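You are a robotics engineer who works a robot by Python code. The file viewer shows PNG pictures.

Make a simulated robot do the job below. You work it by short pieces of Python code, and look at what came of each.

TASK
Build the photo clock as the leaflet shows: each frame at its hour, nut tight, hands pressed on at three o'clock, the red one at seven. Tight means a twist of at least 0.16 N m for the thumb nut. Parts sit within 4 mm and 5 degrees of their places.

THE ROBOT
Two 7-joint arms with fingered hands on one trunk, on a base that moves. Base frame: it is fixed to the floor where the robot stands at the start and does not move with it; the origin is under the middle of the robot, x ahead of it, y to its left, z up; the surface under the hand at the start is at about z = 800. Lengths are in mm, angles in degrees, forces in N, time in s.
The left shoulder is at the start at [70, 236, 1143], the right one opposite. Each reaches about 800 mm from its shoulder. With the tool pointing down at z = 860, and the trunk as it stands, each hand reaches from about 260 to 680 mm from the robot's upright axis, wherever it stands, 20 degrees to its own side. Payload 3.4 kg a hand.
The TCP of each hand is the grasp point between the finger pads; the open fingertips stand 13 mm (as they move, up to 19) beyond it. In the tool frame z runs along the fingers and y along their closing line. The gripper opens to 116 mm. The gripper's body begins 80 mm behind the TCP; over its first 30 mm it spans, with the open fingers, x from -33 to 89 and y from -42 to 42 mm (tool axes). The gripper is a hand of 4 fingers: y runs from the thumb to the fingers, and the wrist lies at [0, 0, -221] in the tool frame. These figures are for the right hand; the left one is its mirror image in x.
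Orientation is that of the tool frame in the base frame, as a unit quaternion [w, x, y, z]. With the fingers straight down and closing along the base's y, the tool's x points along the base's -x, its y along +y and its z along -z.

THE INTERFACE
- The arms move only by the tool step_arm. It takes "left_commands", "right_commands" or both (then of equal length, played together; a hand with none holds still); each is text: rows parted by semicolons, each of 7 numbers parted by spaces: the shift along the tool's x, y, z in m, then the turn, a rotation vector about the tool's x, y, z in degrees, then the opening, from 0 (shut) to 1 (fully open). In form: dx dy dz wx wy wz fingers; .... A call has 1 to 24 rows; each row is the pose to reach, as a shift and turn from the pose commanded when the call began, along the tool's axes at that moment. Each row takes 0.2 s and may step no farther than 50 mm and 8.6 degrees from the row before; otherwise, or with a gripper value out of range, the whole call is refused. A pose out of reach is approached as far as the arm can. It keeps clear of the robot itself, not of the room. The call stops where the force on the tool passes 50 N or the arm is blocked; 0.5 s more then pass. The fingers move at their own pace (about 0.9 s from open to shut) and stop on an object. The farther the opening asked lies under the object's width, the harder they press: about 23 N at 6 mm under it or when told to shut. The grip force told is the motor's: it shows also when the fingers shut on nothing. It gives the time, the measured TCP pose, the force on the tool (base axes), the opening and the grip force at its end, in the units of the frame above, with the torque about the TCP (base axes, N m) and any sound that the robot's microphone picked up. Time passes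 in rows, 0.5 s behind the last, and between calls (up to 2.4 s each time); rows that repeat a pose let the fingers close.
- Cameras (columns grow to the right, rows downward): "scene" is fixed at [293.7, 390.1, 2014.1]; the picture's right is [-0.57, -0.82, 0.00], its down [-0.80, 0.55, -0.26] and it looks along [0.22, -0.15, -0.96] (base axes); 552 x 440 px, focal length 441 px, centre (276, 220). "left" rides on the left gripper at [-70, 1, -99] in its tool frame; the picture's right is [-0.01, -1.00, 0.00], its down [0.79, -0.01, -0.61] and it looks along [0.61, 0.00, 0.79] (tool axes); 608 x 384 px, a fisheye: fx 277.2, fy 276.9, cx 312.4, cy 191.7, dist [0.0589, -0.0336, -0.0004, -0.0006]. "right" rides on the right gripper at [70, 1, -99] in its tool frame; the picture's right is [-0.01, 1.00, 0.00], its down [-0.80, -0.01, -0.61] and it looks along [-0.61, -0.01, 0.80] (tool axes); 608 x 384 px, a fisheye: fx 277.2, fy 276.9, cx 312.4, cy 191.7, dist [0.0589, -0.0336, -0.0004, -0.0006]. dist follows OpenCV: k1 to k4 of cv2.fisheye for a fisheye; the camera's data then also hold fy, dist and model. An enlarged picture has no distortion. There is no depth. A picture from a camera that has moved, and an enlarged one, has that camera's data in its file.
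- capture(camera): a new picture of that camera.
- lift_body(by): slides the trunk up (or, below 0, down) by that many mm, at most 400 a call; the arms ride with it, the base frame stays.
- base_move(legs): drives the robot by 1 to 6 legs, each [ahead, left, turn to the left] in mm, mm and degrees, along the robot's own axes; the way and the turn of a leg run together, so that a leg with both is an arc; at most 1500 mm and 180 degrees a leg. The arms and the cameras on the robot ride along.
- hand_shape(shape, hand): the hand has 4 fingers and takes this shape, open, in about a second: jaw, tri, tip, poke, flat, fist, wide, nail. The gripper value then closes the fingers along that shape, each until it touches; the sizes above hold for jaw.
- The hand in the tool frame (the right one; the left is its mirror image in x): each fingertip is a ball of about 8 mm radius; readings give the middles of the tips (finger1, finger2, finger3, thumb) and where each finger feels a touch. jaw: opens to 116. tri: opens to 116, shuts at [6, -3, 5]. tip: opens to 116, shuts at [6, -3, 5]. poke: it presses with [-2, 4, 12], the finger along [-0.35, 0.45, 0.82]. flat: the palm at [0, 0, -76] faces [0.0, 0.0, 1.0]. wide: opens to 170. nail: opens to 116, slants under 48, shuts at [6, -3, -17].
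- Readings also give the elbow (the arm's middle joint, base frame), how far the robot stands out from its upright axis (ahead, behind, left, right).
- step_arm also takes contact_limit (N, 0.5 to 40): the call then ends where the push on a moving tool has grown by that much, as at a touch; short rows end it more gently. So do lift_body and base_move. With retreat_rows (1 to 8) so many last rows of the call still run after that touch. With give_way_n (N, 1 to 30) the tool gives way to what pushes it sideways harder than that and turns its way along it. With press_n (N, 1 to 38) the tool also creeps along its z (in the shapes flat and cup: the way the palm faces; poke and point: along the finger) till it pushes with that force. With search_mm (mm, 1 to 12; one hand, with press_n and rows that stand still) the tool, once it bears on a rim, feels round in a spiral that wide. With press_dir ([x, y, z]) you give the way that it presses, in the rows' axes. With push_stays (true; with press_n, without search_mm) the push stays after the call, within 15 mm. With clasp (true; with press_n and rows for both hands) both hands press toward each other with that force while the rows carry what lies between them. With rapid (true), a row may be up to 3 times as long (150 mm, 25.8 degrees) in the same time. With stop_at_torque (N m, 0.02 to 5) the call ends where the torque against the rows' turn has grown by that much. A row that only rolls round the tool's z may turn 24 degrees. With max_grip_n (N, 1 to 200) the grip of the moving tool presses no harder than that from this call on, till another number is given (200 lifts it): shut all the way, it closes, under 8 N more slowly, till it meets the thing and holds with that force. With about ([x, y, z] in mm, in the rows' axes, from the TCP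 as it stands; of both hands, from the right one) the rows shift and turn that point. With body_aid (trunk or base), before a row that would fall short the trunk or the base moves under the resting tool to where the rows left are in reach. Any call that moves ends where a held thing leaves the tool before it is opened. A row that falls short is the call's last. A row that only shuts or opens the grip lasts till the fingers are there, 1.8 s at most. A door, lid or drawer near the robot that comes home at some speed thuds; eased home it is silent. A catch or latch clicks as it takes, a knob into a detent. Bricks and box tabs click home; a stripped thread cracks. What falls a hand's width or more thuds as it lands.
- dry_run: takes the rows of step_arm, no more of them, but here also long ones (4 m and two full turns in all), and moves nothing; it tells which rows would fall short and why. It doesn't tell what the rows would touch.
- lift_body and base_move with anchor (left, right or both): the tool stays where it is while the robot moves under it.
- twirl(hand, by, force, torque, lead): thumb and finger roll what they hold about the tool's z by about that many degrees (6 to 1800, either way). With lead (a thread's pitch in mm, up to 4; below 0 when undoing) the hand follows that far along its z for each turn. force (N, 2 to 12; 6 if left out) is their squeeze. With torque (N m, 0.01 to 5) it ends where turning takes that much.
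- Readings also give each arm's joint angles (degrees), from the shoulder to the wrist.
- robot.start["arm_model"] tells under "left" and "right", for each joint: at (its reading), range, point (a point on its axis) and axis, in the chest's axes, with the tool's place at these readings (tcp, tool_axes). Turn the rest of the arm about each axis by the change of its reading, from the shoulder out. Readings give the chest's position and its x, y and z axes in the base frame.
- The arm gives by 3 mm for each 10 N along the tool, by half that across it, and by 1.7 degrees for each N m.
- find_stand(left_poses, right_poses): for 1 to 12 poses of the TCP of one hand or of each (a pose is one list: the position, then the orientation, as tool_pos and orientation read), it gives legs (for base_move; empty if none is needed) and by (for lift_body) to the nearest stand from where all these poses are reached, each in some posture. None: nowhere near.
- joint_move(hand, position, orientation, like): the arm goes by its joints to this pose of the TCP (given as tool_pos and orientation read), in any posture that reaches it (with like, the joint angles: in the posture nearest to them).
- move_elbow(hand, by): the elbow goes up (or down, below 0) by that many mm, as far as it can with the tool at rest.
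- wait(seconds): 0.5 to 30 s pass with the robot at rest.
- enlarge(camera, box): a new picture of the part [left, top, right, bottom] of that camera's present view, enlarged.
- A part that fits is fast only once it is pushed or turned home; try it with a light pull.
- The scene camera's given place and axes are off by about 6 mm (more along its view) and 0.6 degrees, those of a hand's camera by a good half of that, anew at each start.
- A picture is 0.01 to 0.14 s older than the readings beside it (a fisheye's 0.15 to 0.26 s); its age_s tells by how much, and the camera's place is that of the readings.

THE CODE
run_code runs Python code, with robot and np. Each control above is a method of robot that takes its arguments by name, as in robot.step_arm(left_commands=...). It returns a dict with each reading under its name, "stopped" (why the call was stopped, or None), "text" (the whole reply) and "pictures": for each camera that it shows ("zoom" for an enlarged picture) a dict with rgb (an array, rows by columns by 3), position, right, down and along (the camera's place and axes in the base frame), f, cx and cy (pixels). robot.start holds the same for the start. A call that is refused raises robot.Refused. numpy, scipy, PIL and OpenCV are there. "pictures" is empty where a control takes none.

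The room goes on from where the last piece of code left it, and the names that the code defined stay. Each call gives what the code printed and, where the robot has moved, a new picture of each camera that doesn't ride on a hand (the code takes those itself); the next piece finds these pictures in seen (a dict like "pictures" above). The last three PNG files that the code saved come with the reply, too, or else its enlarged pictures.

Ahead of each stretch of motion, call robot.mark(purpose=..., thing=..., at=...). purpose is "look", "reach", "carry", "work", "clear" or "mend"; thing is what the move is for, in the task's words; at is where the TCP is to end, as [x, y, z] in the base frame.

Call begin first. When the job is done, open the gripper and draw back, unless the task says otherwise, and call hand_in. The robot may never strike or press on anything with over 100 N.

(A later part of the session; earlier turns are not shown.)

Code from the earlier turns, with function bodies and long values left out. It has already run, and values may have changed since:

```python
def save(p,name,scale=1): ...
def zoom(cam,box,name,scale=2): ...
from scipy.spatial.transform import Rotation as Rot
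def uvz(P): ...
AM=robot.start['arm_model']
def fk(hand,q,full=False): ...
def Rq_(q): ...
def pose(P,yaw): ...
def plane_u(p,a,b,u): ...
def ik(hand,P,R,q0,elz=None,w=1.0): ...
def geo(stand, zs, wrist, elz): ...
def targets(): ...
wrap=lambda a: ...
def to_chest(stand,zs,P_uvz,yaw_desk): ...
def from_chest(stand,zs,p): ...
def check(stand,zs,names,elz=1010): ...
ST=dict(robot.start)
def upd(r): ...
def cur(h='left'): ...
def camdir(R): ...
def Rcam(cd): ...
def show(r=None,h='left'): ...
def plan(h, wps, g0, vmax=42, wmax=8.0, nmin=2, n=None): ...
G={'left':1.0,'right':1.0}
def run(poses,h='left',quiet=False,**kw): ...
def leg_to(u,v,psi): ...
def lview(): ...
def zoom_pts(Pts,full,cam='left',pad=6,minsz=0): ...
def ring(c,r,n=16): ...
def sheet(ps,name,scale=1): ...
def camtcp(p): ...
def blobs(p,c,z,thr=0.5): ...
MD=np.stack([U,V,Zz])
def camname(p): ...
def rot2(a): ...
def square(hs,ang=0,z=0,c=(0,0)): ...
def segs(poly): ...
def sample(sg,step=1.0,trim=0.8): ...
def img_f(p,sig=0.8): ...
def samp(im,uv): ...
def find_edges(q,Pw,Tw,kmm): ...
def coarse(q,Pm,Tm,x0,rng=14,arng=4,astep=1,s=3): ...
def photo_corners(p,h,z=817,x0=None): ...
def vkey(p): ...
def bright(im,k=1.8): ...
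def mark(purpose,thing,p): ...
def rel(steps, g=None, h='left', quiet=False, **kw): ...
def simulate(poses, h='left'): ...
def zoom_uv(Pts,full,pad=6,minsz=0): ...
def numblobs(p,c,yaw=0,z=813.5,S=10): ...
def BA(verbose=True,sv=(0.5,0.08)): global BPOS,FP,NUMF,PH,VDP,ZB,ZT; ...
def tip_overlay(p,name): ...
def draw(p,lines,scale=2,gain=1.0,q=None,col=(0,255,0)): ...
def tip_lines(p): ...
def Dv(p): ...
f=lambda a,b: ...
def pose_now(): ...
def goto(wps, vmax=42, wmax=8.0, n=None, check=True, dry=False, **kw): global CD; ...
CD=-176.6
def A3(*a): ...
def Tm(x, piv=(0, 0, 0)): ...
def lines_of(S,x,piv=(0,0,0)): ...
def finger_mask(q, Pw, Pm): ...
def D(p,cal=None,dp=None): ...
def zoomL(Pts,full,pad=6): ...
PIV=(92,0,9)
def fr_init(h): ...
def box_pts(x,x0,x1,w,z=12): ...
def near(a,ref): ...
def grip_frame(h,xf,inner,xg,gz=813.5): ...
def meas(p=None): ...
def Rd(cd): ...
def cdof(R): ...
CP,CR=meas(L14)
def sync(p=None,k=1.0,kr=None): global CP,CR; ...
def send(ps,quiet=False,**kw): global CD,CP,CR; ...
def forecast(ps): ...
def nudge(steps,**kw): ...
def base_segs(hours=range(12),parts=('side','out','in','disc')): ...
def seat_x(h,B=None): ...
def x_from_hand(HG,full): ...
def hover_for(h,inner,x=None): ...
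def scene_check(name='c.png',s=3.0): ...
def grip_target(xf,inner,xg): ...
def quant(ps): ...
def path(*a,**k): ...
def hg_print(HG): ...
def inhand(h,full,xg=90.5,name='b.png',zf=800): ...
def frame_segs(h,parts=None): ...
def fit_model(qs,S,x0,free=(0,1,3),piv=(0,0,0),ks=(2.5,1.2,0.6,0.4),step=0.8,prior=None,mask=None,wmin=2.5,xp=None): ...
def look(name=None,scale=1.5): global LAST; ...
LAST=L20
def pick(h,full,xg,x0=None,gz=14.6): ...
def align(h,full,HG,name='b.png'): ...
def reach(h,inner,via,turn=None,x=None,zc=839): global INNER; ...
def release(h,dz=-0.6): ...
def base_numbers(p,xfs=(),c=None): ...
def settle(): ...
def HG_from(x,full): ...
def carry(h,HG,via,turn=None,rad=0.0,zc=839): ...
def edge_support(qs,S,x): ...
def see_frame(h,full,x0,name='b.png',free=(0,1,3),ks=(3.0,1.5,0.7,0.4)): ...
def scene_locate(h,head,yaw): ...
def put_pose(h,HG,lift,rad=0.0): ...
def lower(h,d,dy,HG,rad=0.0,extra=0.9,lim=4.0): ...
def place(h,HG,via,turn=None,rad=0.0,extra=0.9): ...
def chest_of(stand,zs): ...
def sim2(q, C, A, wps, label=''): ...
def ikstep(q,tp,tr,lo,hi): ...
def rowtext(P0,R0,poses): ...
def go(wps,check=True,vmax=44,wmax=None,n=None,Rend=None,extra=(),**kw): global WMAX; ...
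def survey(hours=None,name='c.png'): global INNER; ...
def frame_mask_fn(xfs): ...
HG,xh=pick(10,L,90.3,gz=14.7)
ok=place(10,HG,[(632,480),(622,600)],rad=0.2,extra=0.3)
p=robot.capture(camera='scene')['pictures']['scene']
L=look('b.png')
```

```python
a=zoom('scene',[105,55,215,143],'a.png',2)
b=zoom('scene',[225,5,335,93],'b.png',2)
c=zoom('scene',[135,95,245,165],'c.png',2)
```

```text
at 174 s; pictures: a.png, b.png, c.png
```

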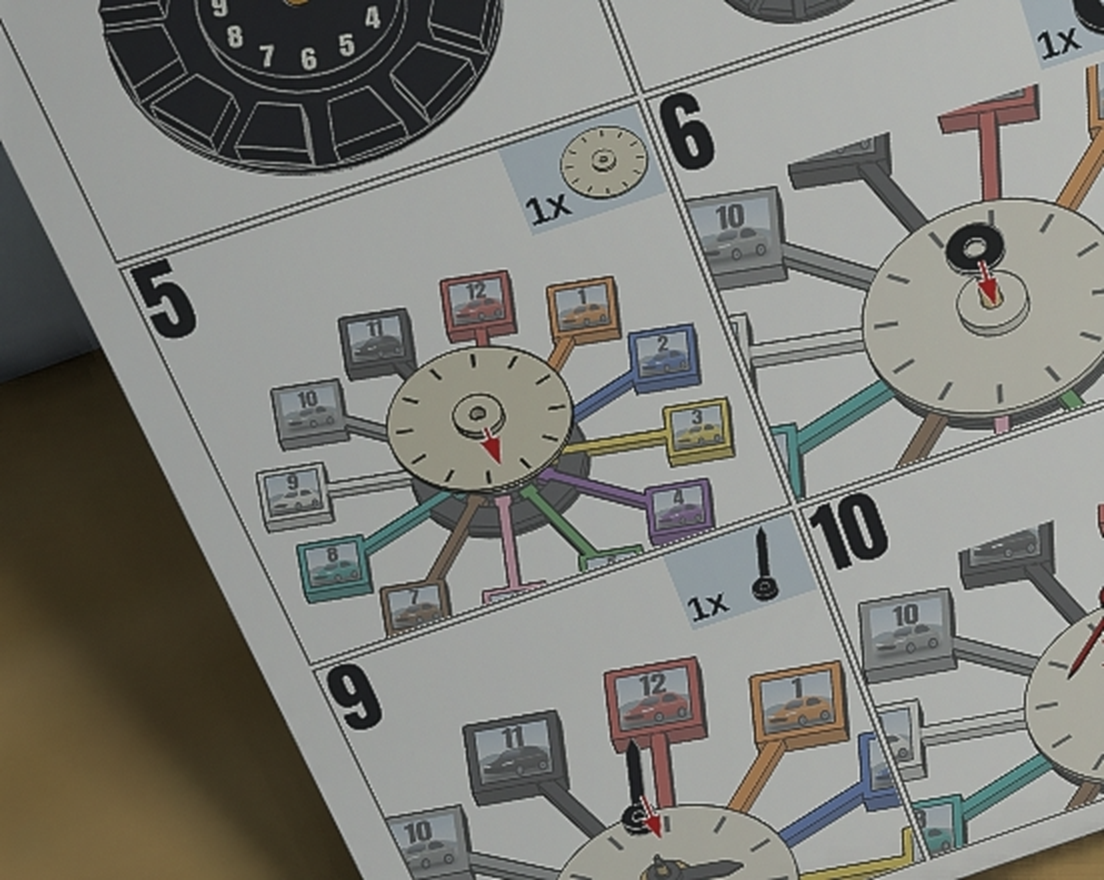

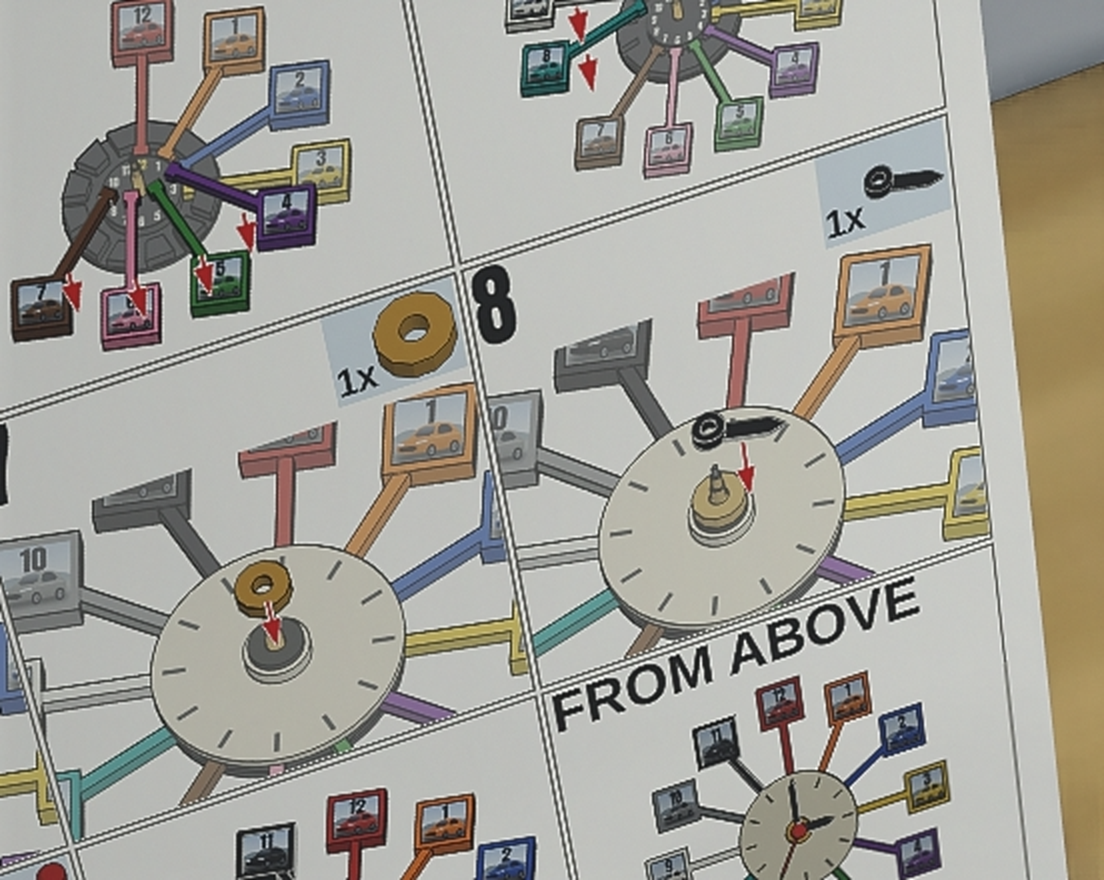

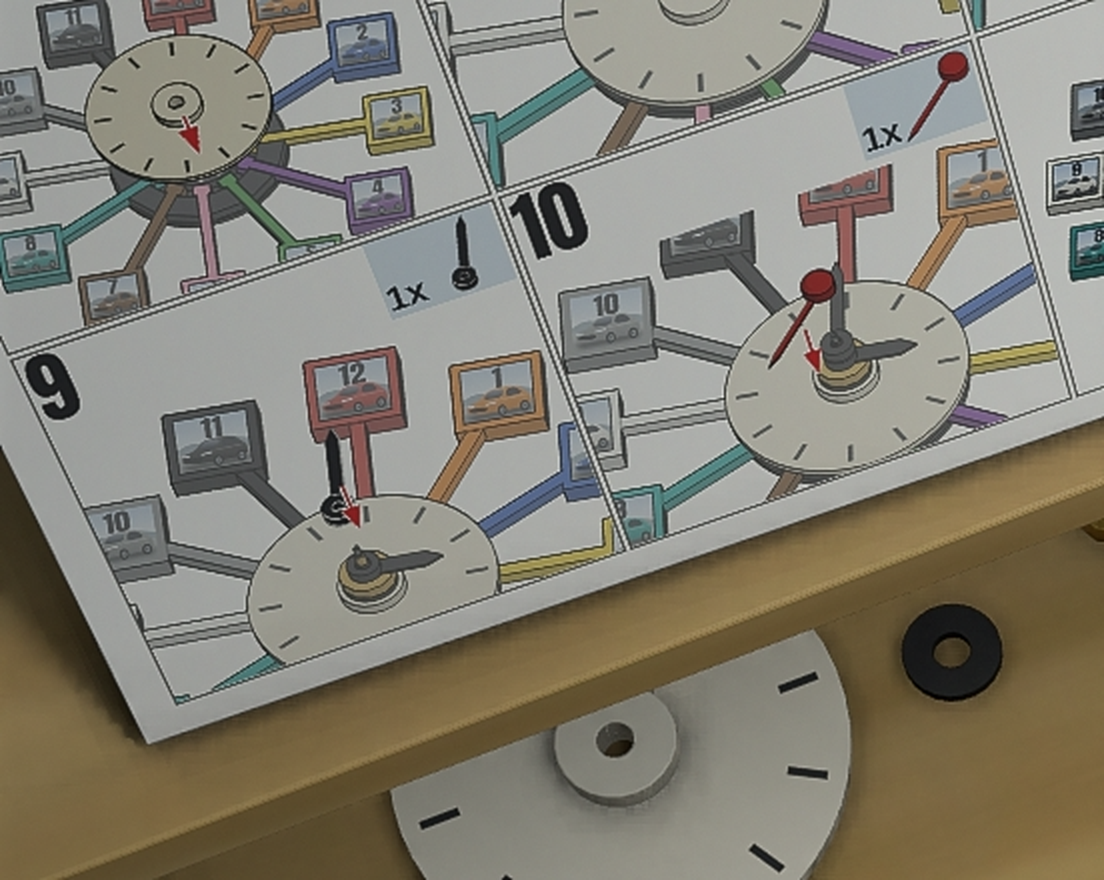

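```python
print(AM['left']['range']); print(ST['chest position'],ST['chest axes'],ST['trunk travel left (down, up)'],ST['stands out'])
lo,hi=np.array(AM['left']['range']).T
def selfmotion(q,C,A,dz,verbose=True):
    q=np.array(q,float); t0,R0=fk('left',q); z0=(A@fk('left',q,True)[2][3]+C)[2]; out=[]
    for it in range(400):
        t,Rt,J=fk('left',q,True); Jm=np.zeros((6,7)); ge=np.zeros(7)
        for i in range(7):
            dq=q.copy(); dq[i]+=0.1; t2,R2,J2=fk('left',dq,True); Jm[:,i]=np.r_[t2-t,Rot.from_matrix(R2@Rt.T).as_rotvec()*200]/0.1; ge[i]=(J2[3][2]-J[3][2])/0.1
        n=np.linalg.svd(Jm)[2][-1]; n*=np.sign(n@ge)*np.sign(dz); q=q+n*2; q,_=ikstep(q,t0,R0,lo,hi)
        E=A@fk('left',q,True)[2][3]+C
        if verbose and it%12==0: print('  ',q.round(),E.round())
        if abs(E[2]-z0)>=abs(dz) or (q<=lo+0.5).any() or (q>=hi-0.5).any(): break
    print('end',q.round(),E.round()); return q
C1,A1=chest_of((69.3,100.5,-20.4),1145); q1=np.array(ST['left_joint angles'])
qa=selfmotion(q1,C1,A1,-170)
```

```text
[[-66.0, 170.0], [-23.0, 147.0], [-147.0, 147.0], [2.0, 144.0], [-164.0, 164.0], [-115.0, 115.0], [-172.0, 172.0]]
[90.5, 83.1, 1143.8] [[0.8513, -0.5247, -0.0009], [0.5247, 0.8513, -0.0005], [0.001, -0.0001, 1.0]] [-655.0, 285.0] [384.0, 263.0, 728.0, 568.0]
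   [ 43.  98. -73.  69. 107. -65. -42.] [ 311.  555. 1159.]
   [ 61.  97. -88.  69. 103. -67. -42.] [ 307.  556. 1150.]
   [  79.   98. -103.   69.  100.  -69.  -41.] [ 303.  558. 1141.]
   [  98.   99. -117.   69.   96.  -71.  -41.] [ 299.  559. 1131.]
   [ 117.  101. -131.   69.   91.  -75.  -41.] [ 295.  559. 1116.]
   [ 135.  105. -141.   69.   82.  -80.  -41.] [ 290.  556. 1092.]
   [ 152.  112. -145.   69.   70.  -88.  -43.] [ 288.  547. 1057.]
   [ 166.  121. -143.   69.   55.  -96.  -47.] [ 294.  529. 1020.]
end [ 170.  123. -142.   69.   50.  -99.  -49.] [ 298.  521. 1008.]
at 174 s; pictures: none, as the robot has not moved
```

```python
C2,A2=chest_of((108,96,-30),1145)
def to_stand(q,s0,s1,z0,z1,P,cd):
    for k in np.linspace(0,1,12)[1:]:
        C,A=chest_of(np.array(s0)*(1-k)+np.array(s1)*k,z0*(1-k)+z1*k); q,e=ikstep(np.array(q,float),A.T@(np.array(P)-C),A.T@Rd(cd),lo,hi)
    print('stand',s1,z1,'q',q.round(),'elbow',(A@fk('left',q,True)[2][3]+C).round(),round(e,1)); return q
s1=(69.3,100.5,-20.4)
q=sim2(q1,C1,A1,[(581,635,834,-125)])
q2=to_stand(q,s1,(108,96,-30),1145,1145,(581,635,834),-125)
qa=selfmotion(q2,C2,A2,-170)
q3=sim2(q2,C2,A2,[(640,600,836,-150)]); qb=selfmotion(q3,C2,A2,-170)
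q3=sim2(q2,C2,A2,[(660,560,836,-150)]); qb=selfmotion(q3,C2,A2,-170)
```

```text
[ 581.  635.  834. -125.] q [ 42.  99. -70.  70. 107. -67. -46.] elbow [ 308.  555. 1165.] shelf 49 err 0.0
stand (108, 96, -30) 1145 q [ 44. 118. -92.  79. 124. -54. -56.] elbow [ 350.  522. 1219.] 0.0
   [ 45. 118. -93.  79. 123. -55. -55.] [ 348.  523. 1217.]
   [ 63. 119. -99.  79. 111. -62. -51.] [ 327.  533. 1190.]
   [  81.  121. -104.   79.   99.  -70.  -49.] [ 310.  539. 1156.]
   [  99.  124. -108.   79.   87.  -79.  -48.] [ 298.  538. 1116.]
   [ 117.  127. -111.   79.   74.  -88.  -50.] [ 295.  530. 1072.]
end [ 126.  130. -111.   79.   67.  -94.  -52.] [ 298.  521. 1046.]
 [ 640.  600.  836. -150.] q [ 44. 110. -83.  74. 117. -61. -72.] elbow [ 381.  518. 1195.] shelf 18 err 0.0
   [ 46. 110. -84.  74. 116. -61. -72.] [ 380.  519. 1194.]
   [ 65. 110. -94.  74. 107. -66. -70.] [ 367.  526. 1172.]
   [  84.  111. -104.   74.   98.  -72.  -68.] [ 357.  531. 1147.]
   [ 103.  113. -112.   74.   88.  -79.  -68.] [ 349.  531. 1117.]
   [ 121.  117. -118.   74.   77.  -87.  -69.] [ 345.  526. 1082.]
   [ 139.  122. -122.   74.   64.  -95.  -72.] [ 348.  513. 1044.]
end [ 147.  124. -122.   74.   57.  -99.  -74.] [ 353.  503. 1025.]
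 [ 660.  560.  836. -150.] q [ 42. 108. -77.  78. 112. -61. -64.] elbow [ 391.  515. 1193.] shelf 10 err 0.0
   [ 44. 108. -78.  78. 112. -62. -64.] [ 390.  516. 1191.]
   [ 63. 107. -90.  78. 104. -67. -62.] [ 379.  522. 1170.]
   [  82.  108. -101.   78.   97.  -72.  -61.] [ 371.  526. 1148.]
   [ 101.  110. -112.   78.   89.  -78.  -61.] [ 364.  528. 1123.]
   [ 119.  113. -121.   78.   80.  -84.  -61.] [ 359.  525. 1092.]
   [ 137.  118. -127.   78.   69.  -93.  -64.] [ 359.  514. 1054.]
end [ 151.  124. -128.   78.   58. -100.  -67.] [ 364.  498. 1022.]
at 174 s; pictures: none, as the robot has not moved
```

```python
seq=[(704,621,830,-180),(490,635,830,-60),(640,440,840,-120),(622,126,830,-172),(660,440,840,-160),(613,602,830,-150),(480,455,830,-210),(751,452,830,-180),(620,520,880,-180),(516,557,890,-180),(744,349,830,-180),(516,557,890,-180),(770,283,830,-180),(516,557,890,-180),(785,190,830,-180),(770,88,830,-180),(770,-8,830,-180)]
print('B-low'); sim2(qa,C2,A2,seq)
print('B, trunk 1050')
q4=to_stand(q,s1,(108,96,-30),1145,1050,(581,635,834),-125); C3,A3_=chest_of((108,96,-30),1050); sim2(q4,C3,A3_,seq)
```

```text
B-low
 [ 704.  621.  830. -180.] q [ 122.   92. -146.   44.  106.  -74. -110.] elbow [ 438.  493. 1129.] shelf 11 err 0.1
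 [490. 635. 830. -60.] q [ 114.  146. -104.   95.   70.  -92.   11.] elbow [ 211.  513. 1052.] shelf 19 err 0.0
 [ 640.  440.  840. -120.] q [ 121.  116. -124.  103.   76.  -88.   -9.] elbow [ 348.  525. 1081.] shelf 22 err 0.0
 [ 622.  126.  830. -172.] q [ 113.   59. -135.  111.   93.  -63.   -6.] elbow [ 531.  383. 1189.] shelf 15 err 0.0
 [ 660.  440.  840. -160.] q [ 124.  112. -128.   98.   77.  -87.  -49.] elbow [ 367.  521. 1085.] shelf 16 err 0.0
 [ 613.  602.  830. -150.] q [ 121.  123. -116.   80.   74.  -88.  -69.] elbow [ 318.  527. 1069.] shelf 22 err 0.0
 [ 480.  455.  830. -210.] q [  94.  146. -111.  132.   75.  -78. -102.] elbow [ 191.  522. 1121.] shelf 43 err 0.0
 [ 751.  452.  830. -180.] q [ 105.   86. -125.   68.   99.  -72.  -79.] elbow [ 461.  477. 1141.] shelf -3 err 0.0
 [ 620.  520.  880. -180.] q [ 109.  121. -107.   98.   80.  -91.  -82.] elbow [ 316.  535. 1100.] shelf -11 err 0.0
 [ 516.  557.  890. -180.] q [105. 143. -98. 111.  79. -95. -91.] elbow [ 214.  525. 1091.] shelf 6 err 0.0
 [ 744.  349.  830. -180.] q [ 108.   81. -129.   81.   96.  -70.  -61.] elbow [ 478.  461. 1150.] shelf -9 err 0.0
 [ 516.  557.  890. -180.] q [107. 143. -99. 111.  78. -96. -91.] elbow [ 214.  523. 1083.] shelf -3 err 0.0
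 [ 770.  283.  830. -180.] q [ 105.   67. -129.   75.  103.  -67.  -57.] elbow [ 517.  413. 1162.] shelf -26 err 0.0
 [ 516.  557.  890. -180.] q [109. 143. -99. 111.  77. -98. -91.] elbow [ 216.  521. 1074.] shelf -20 err 0.0
 [ 785.  190.  830. -180.] q [ 101.   52. -128.   67.  109.  -66.  -51.] elbow [ 548.  345. 1165.] shelf -37 err 0.0
 [ 770.   88.  830. -180.] q [  98.   38. -126.   62.  112.  -67.  -42.] elbow [ 560.  279. 1162.] shelf -41 err 0.0
 [ 770.   -8.  830. -180.] q [  91.   18. -122.   38.  116.  -72.  -44.] elbow [ 548.  184. 1134.] shelf -41 err 0.0
B, trunk 1050
stand (108, 96, -30) 1050 q [ 47. 127. -81.  82. 120. -69. -54.] elbow [ 316.  519. 1152.] 0.0
 [ 704.  621.  830. -180.] q [  45.   98.  -57.   49.  102.  -85. -108.] elbow [ 424.  502. 1071.] shelf 25 err 0.0
 [490. 635. 830. -60.] q [ 40. 143. -91.  98. 130. -57.   2.] elbow [ 267.  493. 1203.] shelf 25 err 0.0
 [ 640.  440.  840. -120.] q [ 30. 123. -54. 106. 115. -66. -13.] elbow [ 362.  500. 1172.] shelf 17 err 0.0
 [ 622.  126.  830. -172.] q [  42.   55.  -33.  114.   72. -113.  -10.] elbow [507. 387. 942.] shelf 18 err 0.0
 [ 660.  440.  840. -160.] q [ 29. 119. -50. 101. 113. -69. -53.] elbow [ 377.  501. 1158.] shelf 13 err 0.0
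 [ 613.  602.  830. -150.] q [ 38. 124. -74.  83. 123. -66. -74.] elbow [ 343.  511. 1159.] shelf 15 err 0.0
 [ 480.  455.  830. -210.] q [  90.  146.  -90.  135.   90.  -92. -101.] elbow [ 193.  524. 1050.] shelf 43 err 6.2
 [ 751.  452.  830. -180.] q [ 91.  90. -91.  72.  90. -90. -78.] elbow [ 448.  487. 1051.] shelf 32 err 0.0
 [ 620.  520.  880. -180.] q [  94.  119.  -83.   98.   89. -101.  -81.] elbow [ 321.  538. 1046.] shelf -11 err 0.0
 [ 516.  557.  890. -180.] q [  96.  139.  -80.  110.   91. -104.  -89.] elbow [ 221.  532. 1037.] shelf 6 err 0.0
 [ 744.  349.  830. -180.] q [ 92.  85. -93.  85.  90. -90. -61.] elbow [ 465.  473. 1052.] shelf 3 err 0.0
 [ 516.  557.  890. -180.] q [  96.  139.  -80.  110.   90. -105.  -89.] elbow [ 222.  532. 1035.] shelf 3 err 0.0
 [ 770.  283.  830. -180.] q [ 92.  73. -92.  78.  91. -90. -55.] elbow [ 504.  432. 1053.] shelf 0 err 0.1
 [ 516.  557.  890. -180.] q [  97.  139.  -80.  110.   90. -105.  -89.] elbow [ 222.  532. 1033.] shelf 0 err 0.0
 [ 785.  190.  830. -180.] q [ 91.  59. -92.  70.  91. -89. -48.] elbow [ 539.  371. 1054.] shelf -2 err 0.0
 [ 770.   88.  830. -180.] q [ 91.  45. -92.  66.  91. -89. -39.] elbow [ 557.  307. 1055.] shelf 7 err 0.0
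 [ 770.   -8.  830. -180.] q [ 91.  24. -92.  44.  92. -89. -40.] elbow [ 555.  208. 1053.] shelf 7 err 0.0
at 174 s; pictures: none, as the robot has not moved
```

```python
release(10,0.5)
INNER=False
x5=seat_x(5); R,t=Tm(x5,PIV); P5=R@A3(93,2.5,0)+t; cd5=near(x5[3]+3,CD); print(P5,cd5,x5,PIV)
mark('mend','frame 5',(P5[0],P5[1],814.8))
g=G['left']
r=go([(CP[0],CP[1],831,CD,g),(530,648,839,-128,g),(470,618,839,-136,g),(447,560,839,-143,g),(P5[0],P5[1],836,cd5,g),(P5[0],P5[1],830,cd5,g)])
settle(); L=look('a.png')
xf,pa,pb_=see_frame(5,L,x5,'b.png',free=(0,1,2,3))
print(ST['left_fingertips'])
survey([9,10,12,1,2,3])
```

```text
let go 19.9 [0.8, -1.5, -1.1] None
[455.73469473 508.28662289 800.        ] -146.9 [ 455.34606931  510.95101218  800.         -149.9           0.            0.        ] (92, 0, 9)
forecast: rows 10 shelf clearance 52 at [ 579.  636. 1055.] max v 683 q7 -54..-39 end q [ 38. 125. -78. 122.  99. -48. -39.] elbow [ 229.  550. 1251.] err 0.0
t=178.0 stop=None uvz=[456.33 506.75 830.7 ] cd=-146.60 tilt=nan w=22.8 gf=0.0 F=[-0.1, 0.5, -0.5] T=[0.0, -0.04, -0.01]
   q [43.3, 123.6, -81.7, 121.7, 96.0, -50.4, -38.6] elbow [ 223.  555. 1245.] chest z 1147.7
   | left joints allow a turn about the tool's z of: [130.0, -210.0]
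   cmd [455.73 508.29 830.  ] -146.9
look: tcp [455.98 507.36 831.11] cd -146.65 | off from commanded [ 0.25 -0.93  1.11] [-0.14  0.    0.25]
frame 5 [ 453.76  511.9   800.98 -152.47    0.      0.  ] n=366 inl=0.92 med=0.63
[[-18.8, 20.4, 5.2], [18.8, 19.9, 4.2], [19.5, -19.7, 5.2], [-17.8, -20.1, 5.5]]
frame 9: head radial -0.6 across 0.2 turn -0.2  n=180 inl=0.97 med=0.40
frame 10: head radial 0.4 across -2.7 turn -1.9  n=178 inl=0.87 med=0.57
frame 12: head radial 0.2 across 0.4 turn -0.0  n=180 inl=1.00 med=0.25
frame 1: head radial 0.5 across -1.7 turn -1.2  n=180 inl=1.00 med=0.29
frame 2: head radial 0.5 across -1.2 turn -0.4  n=180 inl=1.00 med=0.12
frame 3: head radial 1.0 across -0.7 turn -0.4  n=180 inl=1.00 med=0.29
at 178 s; pictures: scene, a.png, b.png
```

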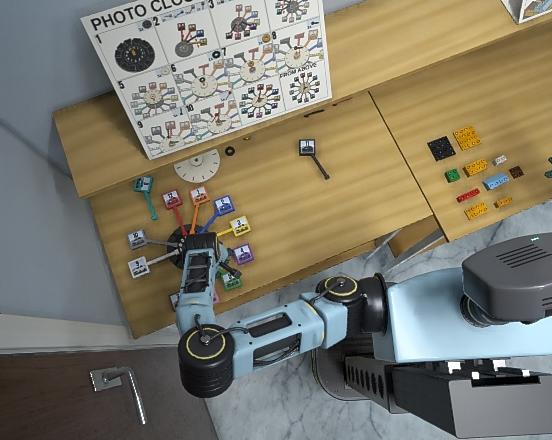

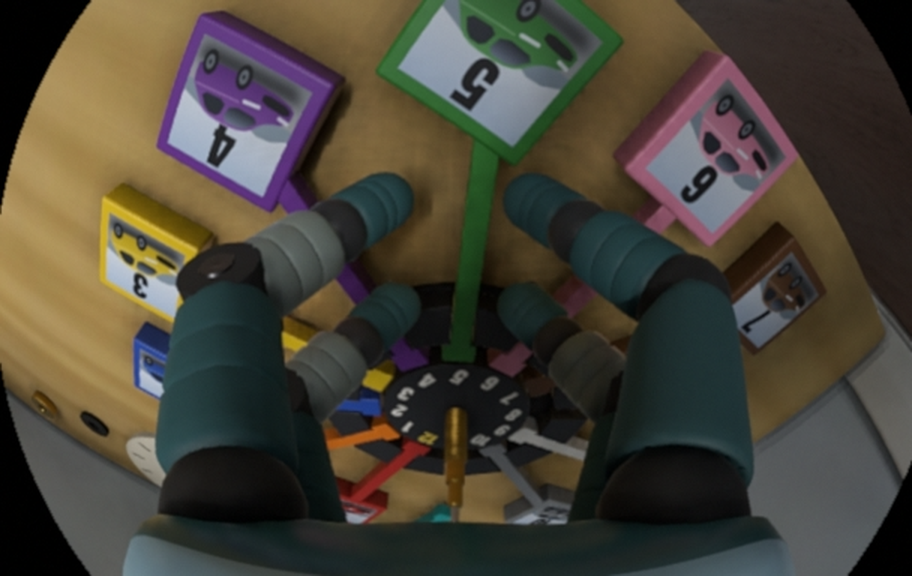

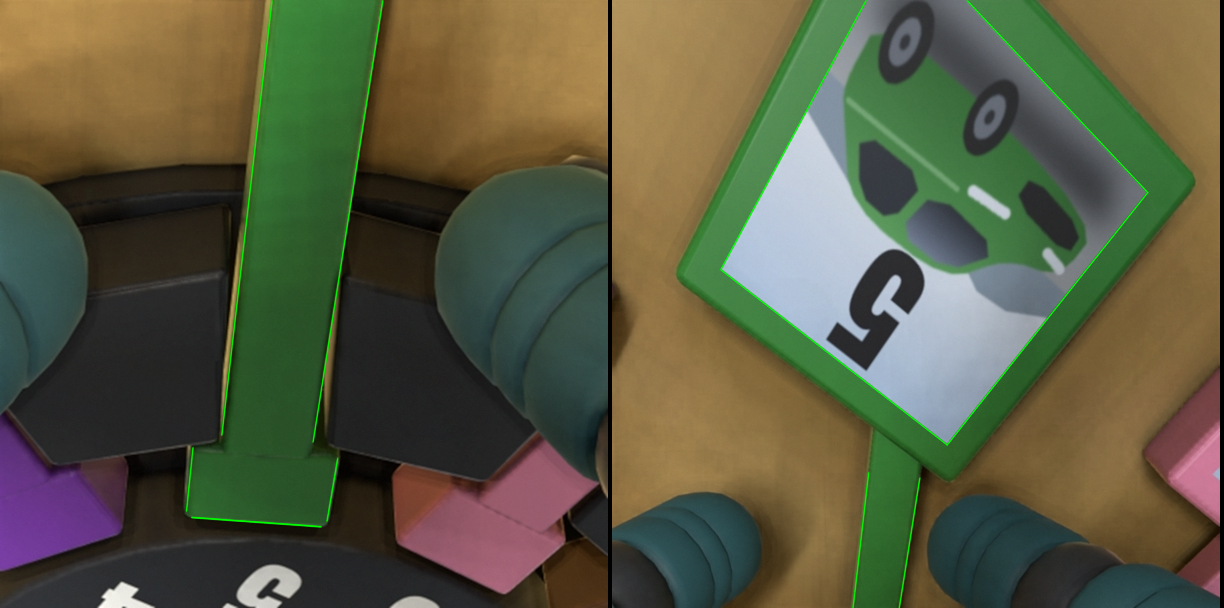

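```python
def slot_err(h,x,B=None):
    R0,t0=Tm(seat_x(h,B) if B is not None else seat_x(h),PIV); R,t=Tm(x,PIV)
    return [(R0.T@(R@A3(a,0,9)+t-t0)-A3(a,0,9)) for a in(39,109,150)]
def push_frame(h,L,xf,sg=1,xt=109.0,goal=0.0,z=816.0):
    # sg=+1: push counter-clockwise with the outer tip
    Pc,Rc=camtcp(L); Pt=MD@Pc; Rt=MD@Rc; R0,t0=Tm(seat_x(h),PIV); R,t=Tm(xf,PIV)
    tips=[Rt@A3(a,b,5) for a in(-18.7,18.7) for b in(-19.7,19.7)]
    k=int(np.argmax([(R0.T@v)[0]-sg*(R0.T@v)[1] for v in tips])); off=tips[k]
    e=slot_err(h,xf); want=goal*(xt-39)/111+e[0][1]*(150-xt)/111
    a=R@A3(xt,-sg*15.2,0)+t; b=R0@A3(xt+e[1][0],want-sg*12.4,0)+t0
    da=a-off-Pt; db=b-off-Pt; dz=z-0.5*(Pt[2]+CP[2]); print('errors',np.round([v[1] for v in e],2),'da',da[:2].round(2),'db',db[:2].round(2))
    m=0.5*(da+db)
    r=nudge([(da[0],da[1],dz*0.3,0),(da[0],da[1],dz*0.7,0),(da[0],da[1],dz,0),(m[0],m[1],dz,0),(db[0],db[1],dz,0),(db[0],db[1],dz,0)],contact_limit=5)
    L=look('a.png'); x0=np.array(xf); x0[:2]=0.5*(x0[:2]+seat_x(h)[:2]); x0[3]=0.5*(x0[3]+seat_x(h)[3])
    x2,_,_=see_frame(h,L,x0,'b.png',free=(0,1,2,3)); print('errors now',np.round([v[1] for v in slot_err(h,x2)],2)); return L,x2,(db-da)/np.linalg.norm((db-da)[:2])
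L,x2,pd=push_frame(5,L,xf)
```

```text
errors [ 0.76 -2.38 -4.21] da [2.27 3.72] db [ 4.41 -1.33]
t=180.0 stop=None uvz=[459.66 507.94 816.3 ] cd=-146.60 tilt=nan w=22.9 gf=0.0 F=[0.2, 0.0, 0.4] T=[0.02, -0.01, 0.0]
   q [42.4, 120.6, -82.6, 119.9, 94.3, -48.8, -37.2] elbow [ 232.  557. 1236.] chest z 1147.7
   | left_touch: [-, [21.7, 29.9, 2.4], -, -]
   | left joints allow a turn about the tool's z of: [130.0, -210.0]
   cmd [460.15 506.96 815.34] -146.9
look: tcp [460.29 507.33 815.76] cd -146.65 | off from commanded [0.14 0.37 0.42] [-0.01 -0.04  0.25]
frame 5 [ 454.57  510.69  800.9  -151.54    0.      0.  ] n=376 inl=0.74 med=0.71
errors now [ 1.36 -0.65 -1.83]
at 180 s; pictures: scene, a.png, b.png
```

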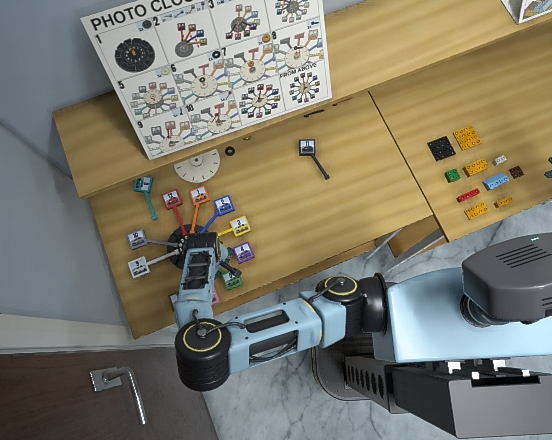

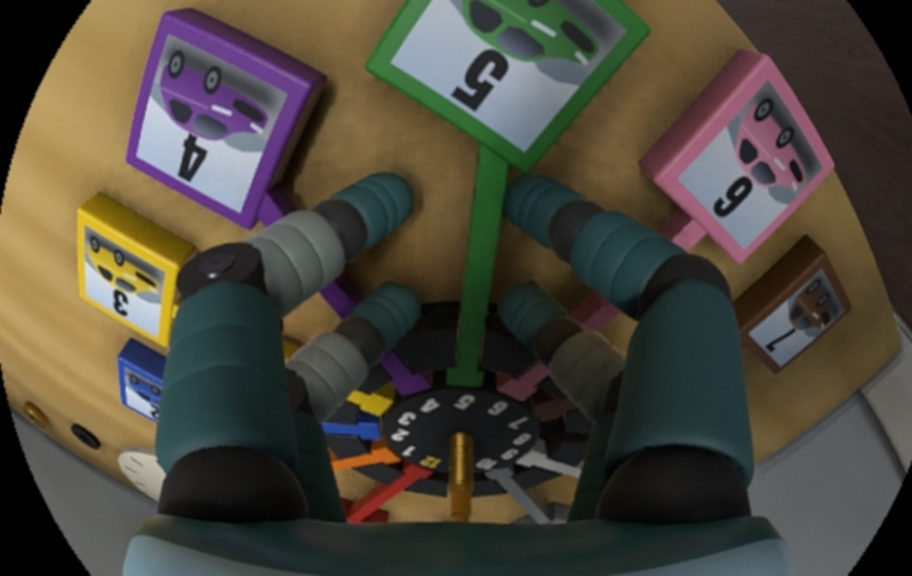

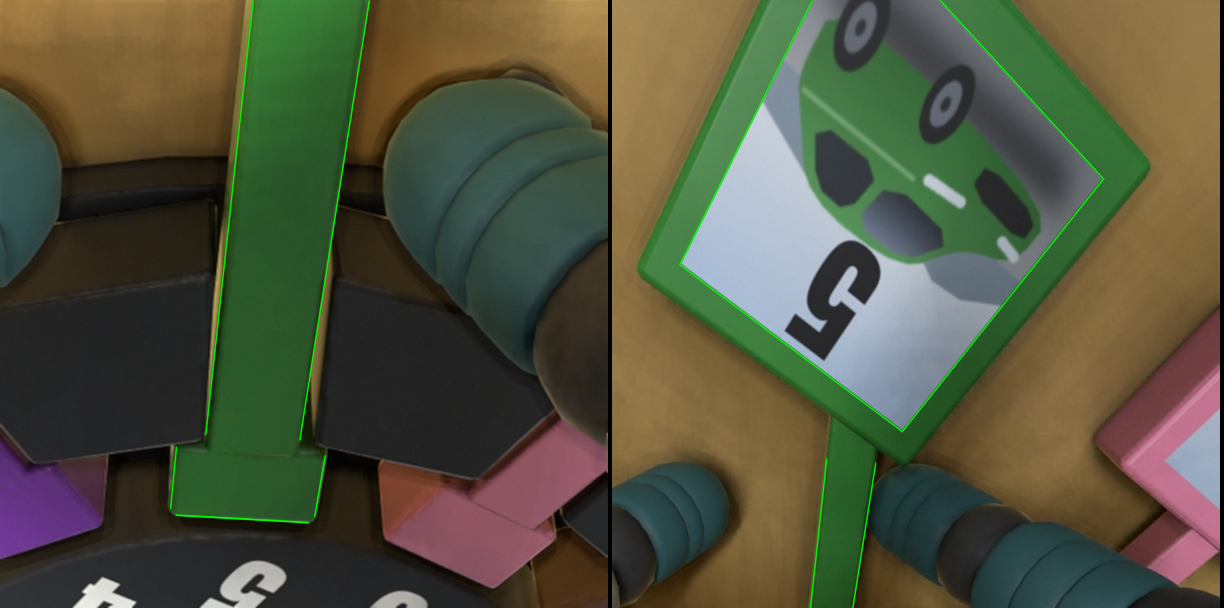

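```python
x4=seat_x(4); R,t=Tm(x4,PIV); P4=R@A3(90.3,2.5,0)+t; cd4=near(x4[3]+3,CD); g=G['left']
pd[2]=0
nudge([(*(pd*1.2),0),(*(pd*1.2),0)],quiet=True)
mark('mend','frame 4',(P4[0],P4[1],816))
r=go([(CP[0]-pd[0]*2,CP[1]-pd[1]*2,831,CD,g),(P4[0],P4[1],833,cd4,g),(P4[0],P4[1],830,cd4,g)])
settle(); L=look('a.png')
xf,pa,pb_=see_frame(4,L,x4,'b.png',free=(0,1,2,3)); print(np.round([v[1] for v in slot_err(4,xf)],2))
try:
    x5m,_,_=see_frame(5,L,seat_x(5),None,free=(0,1,2,3)); print('5:',np.round([v[1] for v in slot_err(5,x5m)],2))
except Exception as e: print(e)
survey([7,9,10,12,1,2,3])
```

```text
forecast: rows 8 shelf clearance 124 at [ 492.  478. 1053.] max v 618 q7 -38..-2 end q [ 42. 116. -75. 119.  94. -55.  -2.] elbow [ 253.  558. 1223.] err 0.0
t=182.4 stop=None uvz=[492.79 476.51 830.6 ] cd=-116.70 tilt=0.23 w=22.9 gf=0.0 F=[0.5, -1.0, 0.2] T=[0.01, 0.01, 0.04]
   q [40.9, 116.0, -74.3, 119.3, 94.0, -54.5, -1.6] elbow [ 255.  561. 1226.] chest z 1147.7
   | left joints allow a turn about the tool's z of: [170.0, -170.0]
   cmd [492.09 477.56 830.  ] -116.9
look: tcp [491.91 476.22 829.19] cd -116.82 | off from commanded [-0.18 -1.34 -0.81] [-0.27 -0.19  0.08]
frame 4 [ 488.79  474.77  799.7  -118.95    0.      0.  ] n=359 inl=0.87 med=0.70
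[0.15 1.31 1.99]
frame 5 [ 454.62  511.04  797.93 -151.02    0.      0.  ] n=251 inl=0.44 med=1.69
5: [ 0.6  -0.77 -1.58]
frame 7: head radial 0.4 across -2.6 turn -1.7  n=83 inl=0.98 med=0.16
frame 9: head radial -0.6 across 0.2 turn -0.2  n=180 inl=0.97 med=0.39
frame 10: head radial 0.4 across -2.7 turn -1.9  n=175 inl=0.89 med=0.58
frame 12: head radial 0.2 across 0.4 turn -0.0  n=180 inl=1.00 med=0.25
frame 1: head radial 0.5 across -1.7 turn -1.2  n=180 inl=1.00 med=0.28
frame 2: head radial 0.5 across -1.2 turn -0.4  n=180 inl=1.00 med=0.12
frame 3: head radial 1.0 across -0.7 turn -0.4  n=180 inl=1.00 med=0.29
at 183 s; pictures: scene, a.png, b.png
```

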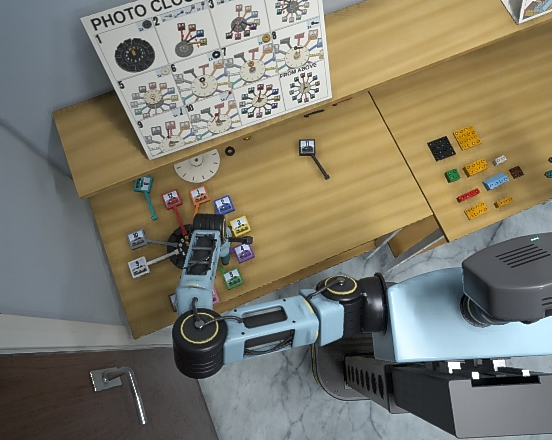

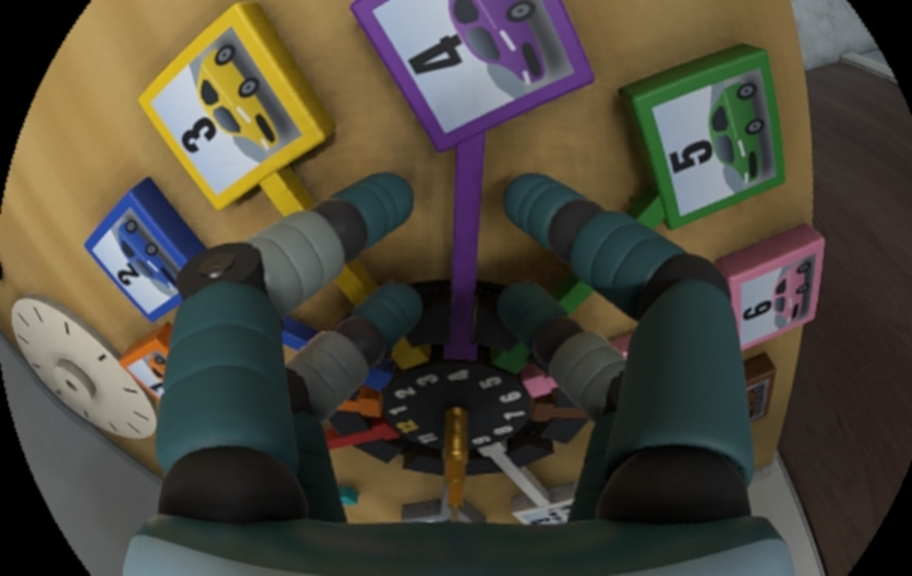

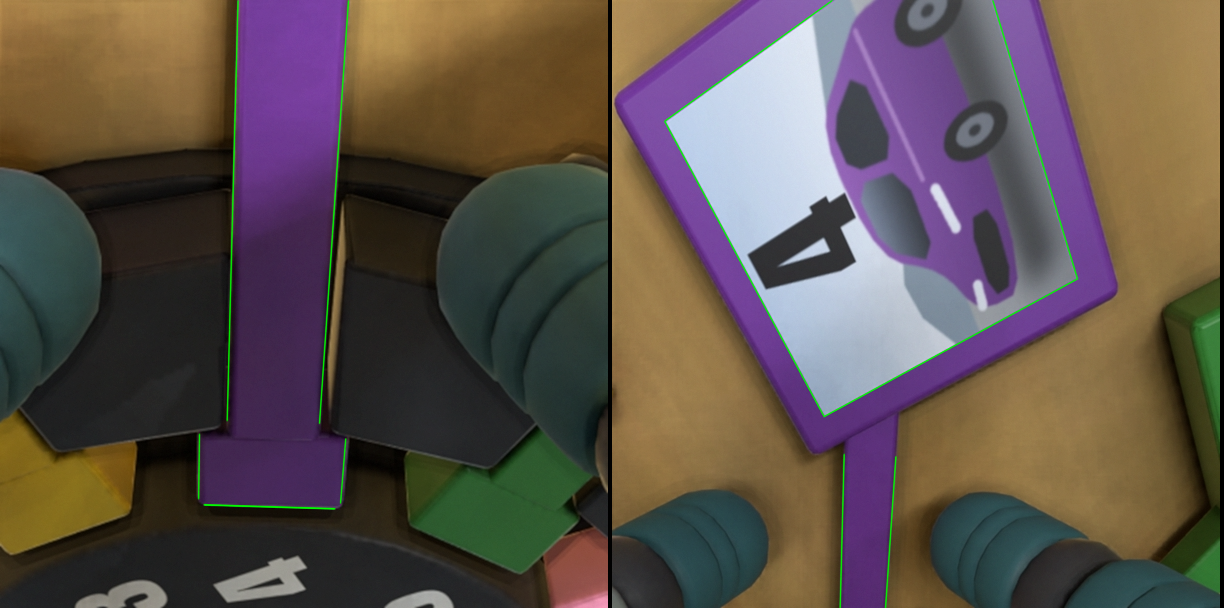

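```python
q=np.array(ST['left_joint angles']); C1,A1=chest_of(s1,1147.7)
q=sim2(q,C1,A1,[(590,490,842,-150)])
q=to_stand(q,s1,s1,1147.7,1040,(590,490,842),-150)
C1l,A1l=chest_of(s1,1040)
qq=selfmotion(q,C1l,A1l,-90)
q5=to_stand(qq,s1,(108,96,-30),1040,1040,(590,490,842),-150)
C4,A4=chest_of((108,96,-30),1040)
seq=[(704,621,830,-180),(490,635,830,-60),(610,620,840,-90),(640,440,840,-120),(622,126,830,-172),(660,440,840,-160),(613,602,830,-150),(751,452,830,-180),(570,430,840,-180),(516,557,895,-180),(570,430,840,-180),(763,349,830,-180),(789,283,830,-180),(785,190,830,-180),(770,88,830,-180),(770,-8,830,-180)]
sim2(q5,C4,A4,seq)
print(uvz(ST['right_elbow']),uvz(ST['right_tool_pos']),ST['right_joint angles'])
```

```text
[ 590.  490.  842. -150.] q [ 43.  98. -64.  96.  94. -69. -41.] elbow [ 311.  554. 1168.] shelf 38 err 0.0
stand (69.3, 100.5, -20.4) 1040 q [ 50. 103. -53.  98.  98. -86. -42.] elbow [ 293.  558. 1079.] 0.0
   [ 51. 103. -54.  98.  98. -87. -42.] [ 293.  558. 1077.]
   [ 69. 101. -69.  98.  94. -90. -41.] [ 293.  560. 1059.]
   [ 88. 100. -84.  98.  91. -93. -41.] [ 294.  561. 1045.]
   [ 106.  100. -100.   98.   88.  -96.  -41.] [ 295.  560. 1031.]
   [ 124.  101. -115.   98.   85.  -99.  -41.] [ 297.  559. 1016.]
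   [ 142.  104. -129.   98.   81. -104.  -42.] [300. 555. 997.]
end [ 148.  105. -133.   98.   79. -105.  -42.] [301. 553. 988.]
stand (108, 96, -30) 1040 q [ 128.  127. -103.  110.   74. -114.  -48.] elbow [309. 523. 949.] 0.0
 [ 704.  621.  830. -180.] q [ 126.   97. -115.   49.   80.  -96. -108.] elbow [ 424.  502. 1027.] shelf 25 err 0.1
 [490. 635. 830. -60.] q [ 121.  142.  -88.   98.   67. -114.   10.] elbow [233. 515. 939.] shelf 32 err 0.0
 [610. 620. 840. -90.] q [ 121.  120.  -97.   79.   71. -107.  -13.] elbow [330. 530. 980.] shelf 28 err 0.1
 [ 640.  440.  840. -120.] q [ 123.  114. -108.  105.   80. -105.   -8.] elbow [357. 525. 985.] shelf 22 err 0.0
 [ 622.  126.  830. -172.] q [ 117.   66. -120.  114.   98.  -82.   -7.] elbow [ 515.  409. 1091.] shelf 22 err 0.1
 [ 660.  440.  840. -160.] q [ 125.  110. -111.  100.   81. -104.  -49.] elbow [374. 521. 992.] shelf 22 err 0.0
 [ 613.  602.  830. -150.] q [ 122.  121.  -99.   83.   71. -106.  -69.] elbow [327. 529. 974.] shelf 23 err 0.0
 [ 751.  452.  830. -180.] q [ 123.   90. -121.   72.   90.  -92.  -78.] elbow [ 448.  487. 1043.] shelf 32 err 0.0
 [ 570.  430.  840. -180.] q [ 124.  128. -104.  122.   80. -112.  -65.] elbow [301. 526. 954.] shelf 25 err 0.0
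 [ 516.  557.  895. -180.] q [ 105.  137.  -80.  110.   86. -113.  -89.] elbow [236. 532. 998.] shelf 55 err 0.0
 [ 570.  430.  840. -180.] q [ 107.  126.  -95.  122.   86. -102.  -64.] elbow [292. 537. 998.] shelf 53 err 0.0
 [ 763.  349.  830. -180.] q [ 105.   81. -105.   78.   92.  -90.  -63.] elbow [ 479.  460. 1051.] shelf 25 err 0.0
 [ 789.  283.  830. -180.] q [ 102.   69. -105.   71.   96.  -88.  -59.] elbow [ 515.  416. 1060.] shelf 16 err 0.0
 [ 785.  190.  830. -180.] q [ 101.   58. -105.   70.   97.  -87.  -49.] elbow [ 539.  369. 1065.] shelf 4 err 0.0
 [ 770.   88.  830. -180.] q [  99.   44. -104.   66.   99.  -86.  -39.] elbow [ 556.  305. 1068.] shelf -2 err 0.0
 [ 770.   -8.  830. -180.] q [  96.   23. -102.   44.  101.  -87.  -40.] elbow [ 553.  206. 1062.] shelf -2 err 0.0
[   7.50883891 -413.09600257 1181.7       ] [ 264.67540499 -323.83325956 1100.9       ] [124.2, 83.7, -90.0, 123.9, 113.5, -115.1, -19.6]
at 183 s; pictures: none, as the robot has not moved
```

```python
for dzz in (0,-22):
    qq=selfmotion(q,C1l,A1l,dzz,False) if dzz else q
    q5=to_stand(qq,s1,(108,96,-30),1040,1040,(590,490,842),-150)
    sim2(q5,C4,A4,seq)
```

```text
stand (108, 96, -30) 1040 q [ 55. 130. -71. 110. 108. -74. -48.] elbow [ 296.  523. 1136.] 0.0
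 [ 704.  621.  830. -180.] q [  53.   97.  -60.   49.   98.  -88. -108.] elbow [ 423.  503. 1058.] shelf 23 err 0.0
 [490. 635. 830. -60.] q [ 49. 144. -90.  98. 121. -64.   7.] elbow [ 244.  503. 1173.] shelf 28 err 0.0
 [610. 620. 840. -90.] q [ 47. 123. -75.  79. 117. -74. -15.] elbow [ 331.  520. 1133.] shelf 28 err 0.1
 [ 640.  440.  840. -120.] q [ 44. 119. -58. 105. 108. -75. -10.] elbow [ 353.  515. 1132.] shelf 21 err 0.0
 [ 622.  126.  830. -172.] q [  51.   60.  -42.  114.   78. -108.   -8.] elbow [514. 396. 961.] shelf 22 err 0.0
 [ 660.  440.  840. -160.] q [ 40. 115. -54. 100. 107. -76. -51.] elbow [ 371.  512. 1125.] shelf 16 err 0.0
 [ 613.  602.  830. -150.] q [ 46. 124. -75.  83. 116. -72. -71.] elbow [ 332.  519. 1135.] shelf 18 err 0.0
 [ 751.  452.  830. -180.] q [ 42.  90. -40.  72.  89. -92. -78.] elbow [ 448.  487. 1040.] shelf 22 err 0.0
 [ 570.  430.  840. -180.] q [ 47. 133. -65. 122. 110. -68. -68.] elbow [ 295.  511. 1164.] shelf 19 err 0.1
 [ 516.  557.  895. -180.] q [ 62. 146. -74. 110. 112. -82. -94.] elbow [ 216.  509. 1146.] shelf 55 err 0.0
 [ 570.  430.  840. -180.] q [ 55. 131. -69. 122. 106. -74. -66.] elbow [ 290.  522. 1139.] shelf 53 err 0.0
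 [ 763.  349.  830. -180.] q [ 54.  78. -45.  78.  81. -98. -64.] elbow [ 481.  457. 1014.] shelf 23 err 0.0
 [ 789.  283.  830. -180.] q [  62.   65.  -47.   71.   73. -102.  -60.] elbow [516. 407. 994.] shelf 32 err 0.0
 [ 785.  190.  830. -180.] q [  66.   53.  -49.   70.   69. -105.  -51.] elbow [539. 357. 985.] shelf 32 err 0.0
 [ 770.   88.  830. -180.] q [  70.   39.  -52.   66.   65. -105.  -42.] elbow [553. 291. 982.] shelf 32 err 0.0
 [ 770.   -8.  830. -180.] q [  78.   20.  -56.   44.   61. -102.  -42.] elbow [ 549.  197. 1003.] shelf 32 err 0.0
end [ 72. 101. -71.  98.  93. -91. -41.] [ 293.  560. 1056.]
stand (108, 96, -30) 1040 q [ 74. 126. -79. 110.  98. -85. -46.] elbow [ 289.  537. 1085.] 0.0
 [ 704.  621.  830. -180.] q [  73.   96.  -75.   49.   92.  -90. -107.] elbow [ 423.  503. 1049.] shelf 25 err 0.1
 [490. 635. 830. -60.] q [ 71. 143. -89.  98. 104. -78.  13.] elbow [ 212.  522. 1106.] shelf 31 err 0.0
 [610. 620. 840. -90.] q [ 69. 121. -80.  79. 102. -84. -11.] elbow [ 318.  534. 1086.] shelf 28 err 0.0
 [ 640.  440.  840. -120.] q [ 69. 114. -73. 105.  98. -86.  -7.] elbow [ 349.  530. 1080.] shelf 22 err 0.0
 [ 622.  126.  830. -172.] q [ 71.  67. -67. 114.  86. -98.  -7.] elbow [ 518.  409. 1010.] shelf 22 err 0.0
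 [ 660.  440.  840. -160.] q [ 67. 110. -71. 100.  97. -87. -48.] elbow [ 368.  525. 1075.] shelf 21 err 0.0
 [ 613.  602.  830. -150.] q [ 69. 121. -81.  83. 102. -82. -68.] elbow [ 318.  534. 1087.] shelf 22 err 0.0
 [ 751.  452.  830. -180.] q [ 69.  90. -67.  72.  89. -92. -78.] elbow [ 448.  487. 1041.] shelf 29 err 0.0
 [ 570.  430.  840. -180.] q [ 70. 128. -75. 122. 100. -82. -65.] elbow [ 286.  534. 1098.] shelf 25 err 0.1
 [ 516.  557.  895. -180.] q [ 73. 143. -74. 110. 104. -91. -91.] elbow [ 213.  522. 1106.] shelf 55 err 0.0
 [ 570.  430.  840. -180.] q [ 69. 128. -75. 122. 100. -82. -65.] elbow [ 286.  534. 1098.] shelf 53 err 0.0
 [ 763.  349.  830. -180.] q [ 69.  80. -64.  78.  86. -95. -63.] elbow [ 480.  459. 1028.] shelf 25 err 0.0
 [ 789.  283.  830. -180.] q [ 73.  68. -64.  71.  81. -98. -59.] elbow [ 516.  414. 1016.] shelf 32 err 0.0
 [ 785.  190.  830. -180.] q [ 75.  57. -65.  70.  78. -99. -49.] elbow [ 540.  366. 1009.] shelf 32 err 0.0
 [ 770.   88.  830. -180.] q [  78.   43.  -67.   66.   76. -100.  -40.] elbow [ 556.  301. 1006.] shelf 32 err 0.0
 [ 770.   -8.  830. -180.] q [ 83.  23. -69.  44.  72. -98. -41.] elbow [ 553.  203. 1019.] shelf 32 err 0.0
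at 183 s; pictures: none, as the robot has not moved
```

```python
mark('reach','frame 8',(704,621,814.7)); g=G['left']
r=go([(CP[0]+15,CP[1]-1,840,CD-4,g),(590,490,843,-150,g)])
r=upd(robot.lift_body(by=-108,anchor='left')); show(r)
leg=leg_to(108,96,-28); print(leg)
```

```text
forecast: rows 8 shelf clearance 37 at [ 590.  490. 1064.] max v 619 q7 -41..-6 end q [ 43.  99. -64.  96.  94. -69. -41.] elbow [ 311.  554. 1169.] err 0.0
t=184.6 stop=None uvz=[590.93 489.23 842.5 ] cd=-149.97 tilt=0.47 w=22.9 gf=0.1 F=[0.2, -0.5, -0.5] T=[-0.03, 0.0, 0.03]
   q [42.6, 98.9, -63.0, 96.4, 95.0, -69.2, -41.5] elbow [ 310.  554. 1171.] chest z 1147.7
   | left joints allow a turn about the tool's z of: [130.0, -210.0]
   cmd [590. 490. 843.] -150.0
t=186.8 stop=None uvz=[592.1  489.98 843.9 ] cd=-149.86 tilt=0.47 w=22.9 gf=0.0 F=[-0.1, -0.5, -0.3] T=[-0.02, -0.04, -0.03]
   q [50.7, 103.3, -53.5, 98.6, 98.3, -86.6, -41.8] elbow [ 294.  558. 1078.] chest z 1039.7
[37.1, 11.7, -7.6]
at 187 s; pictures: scene
```

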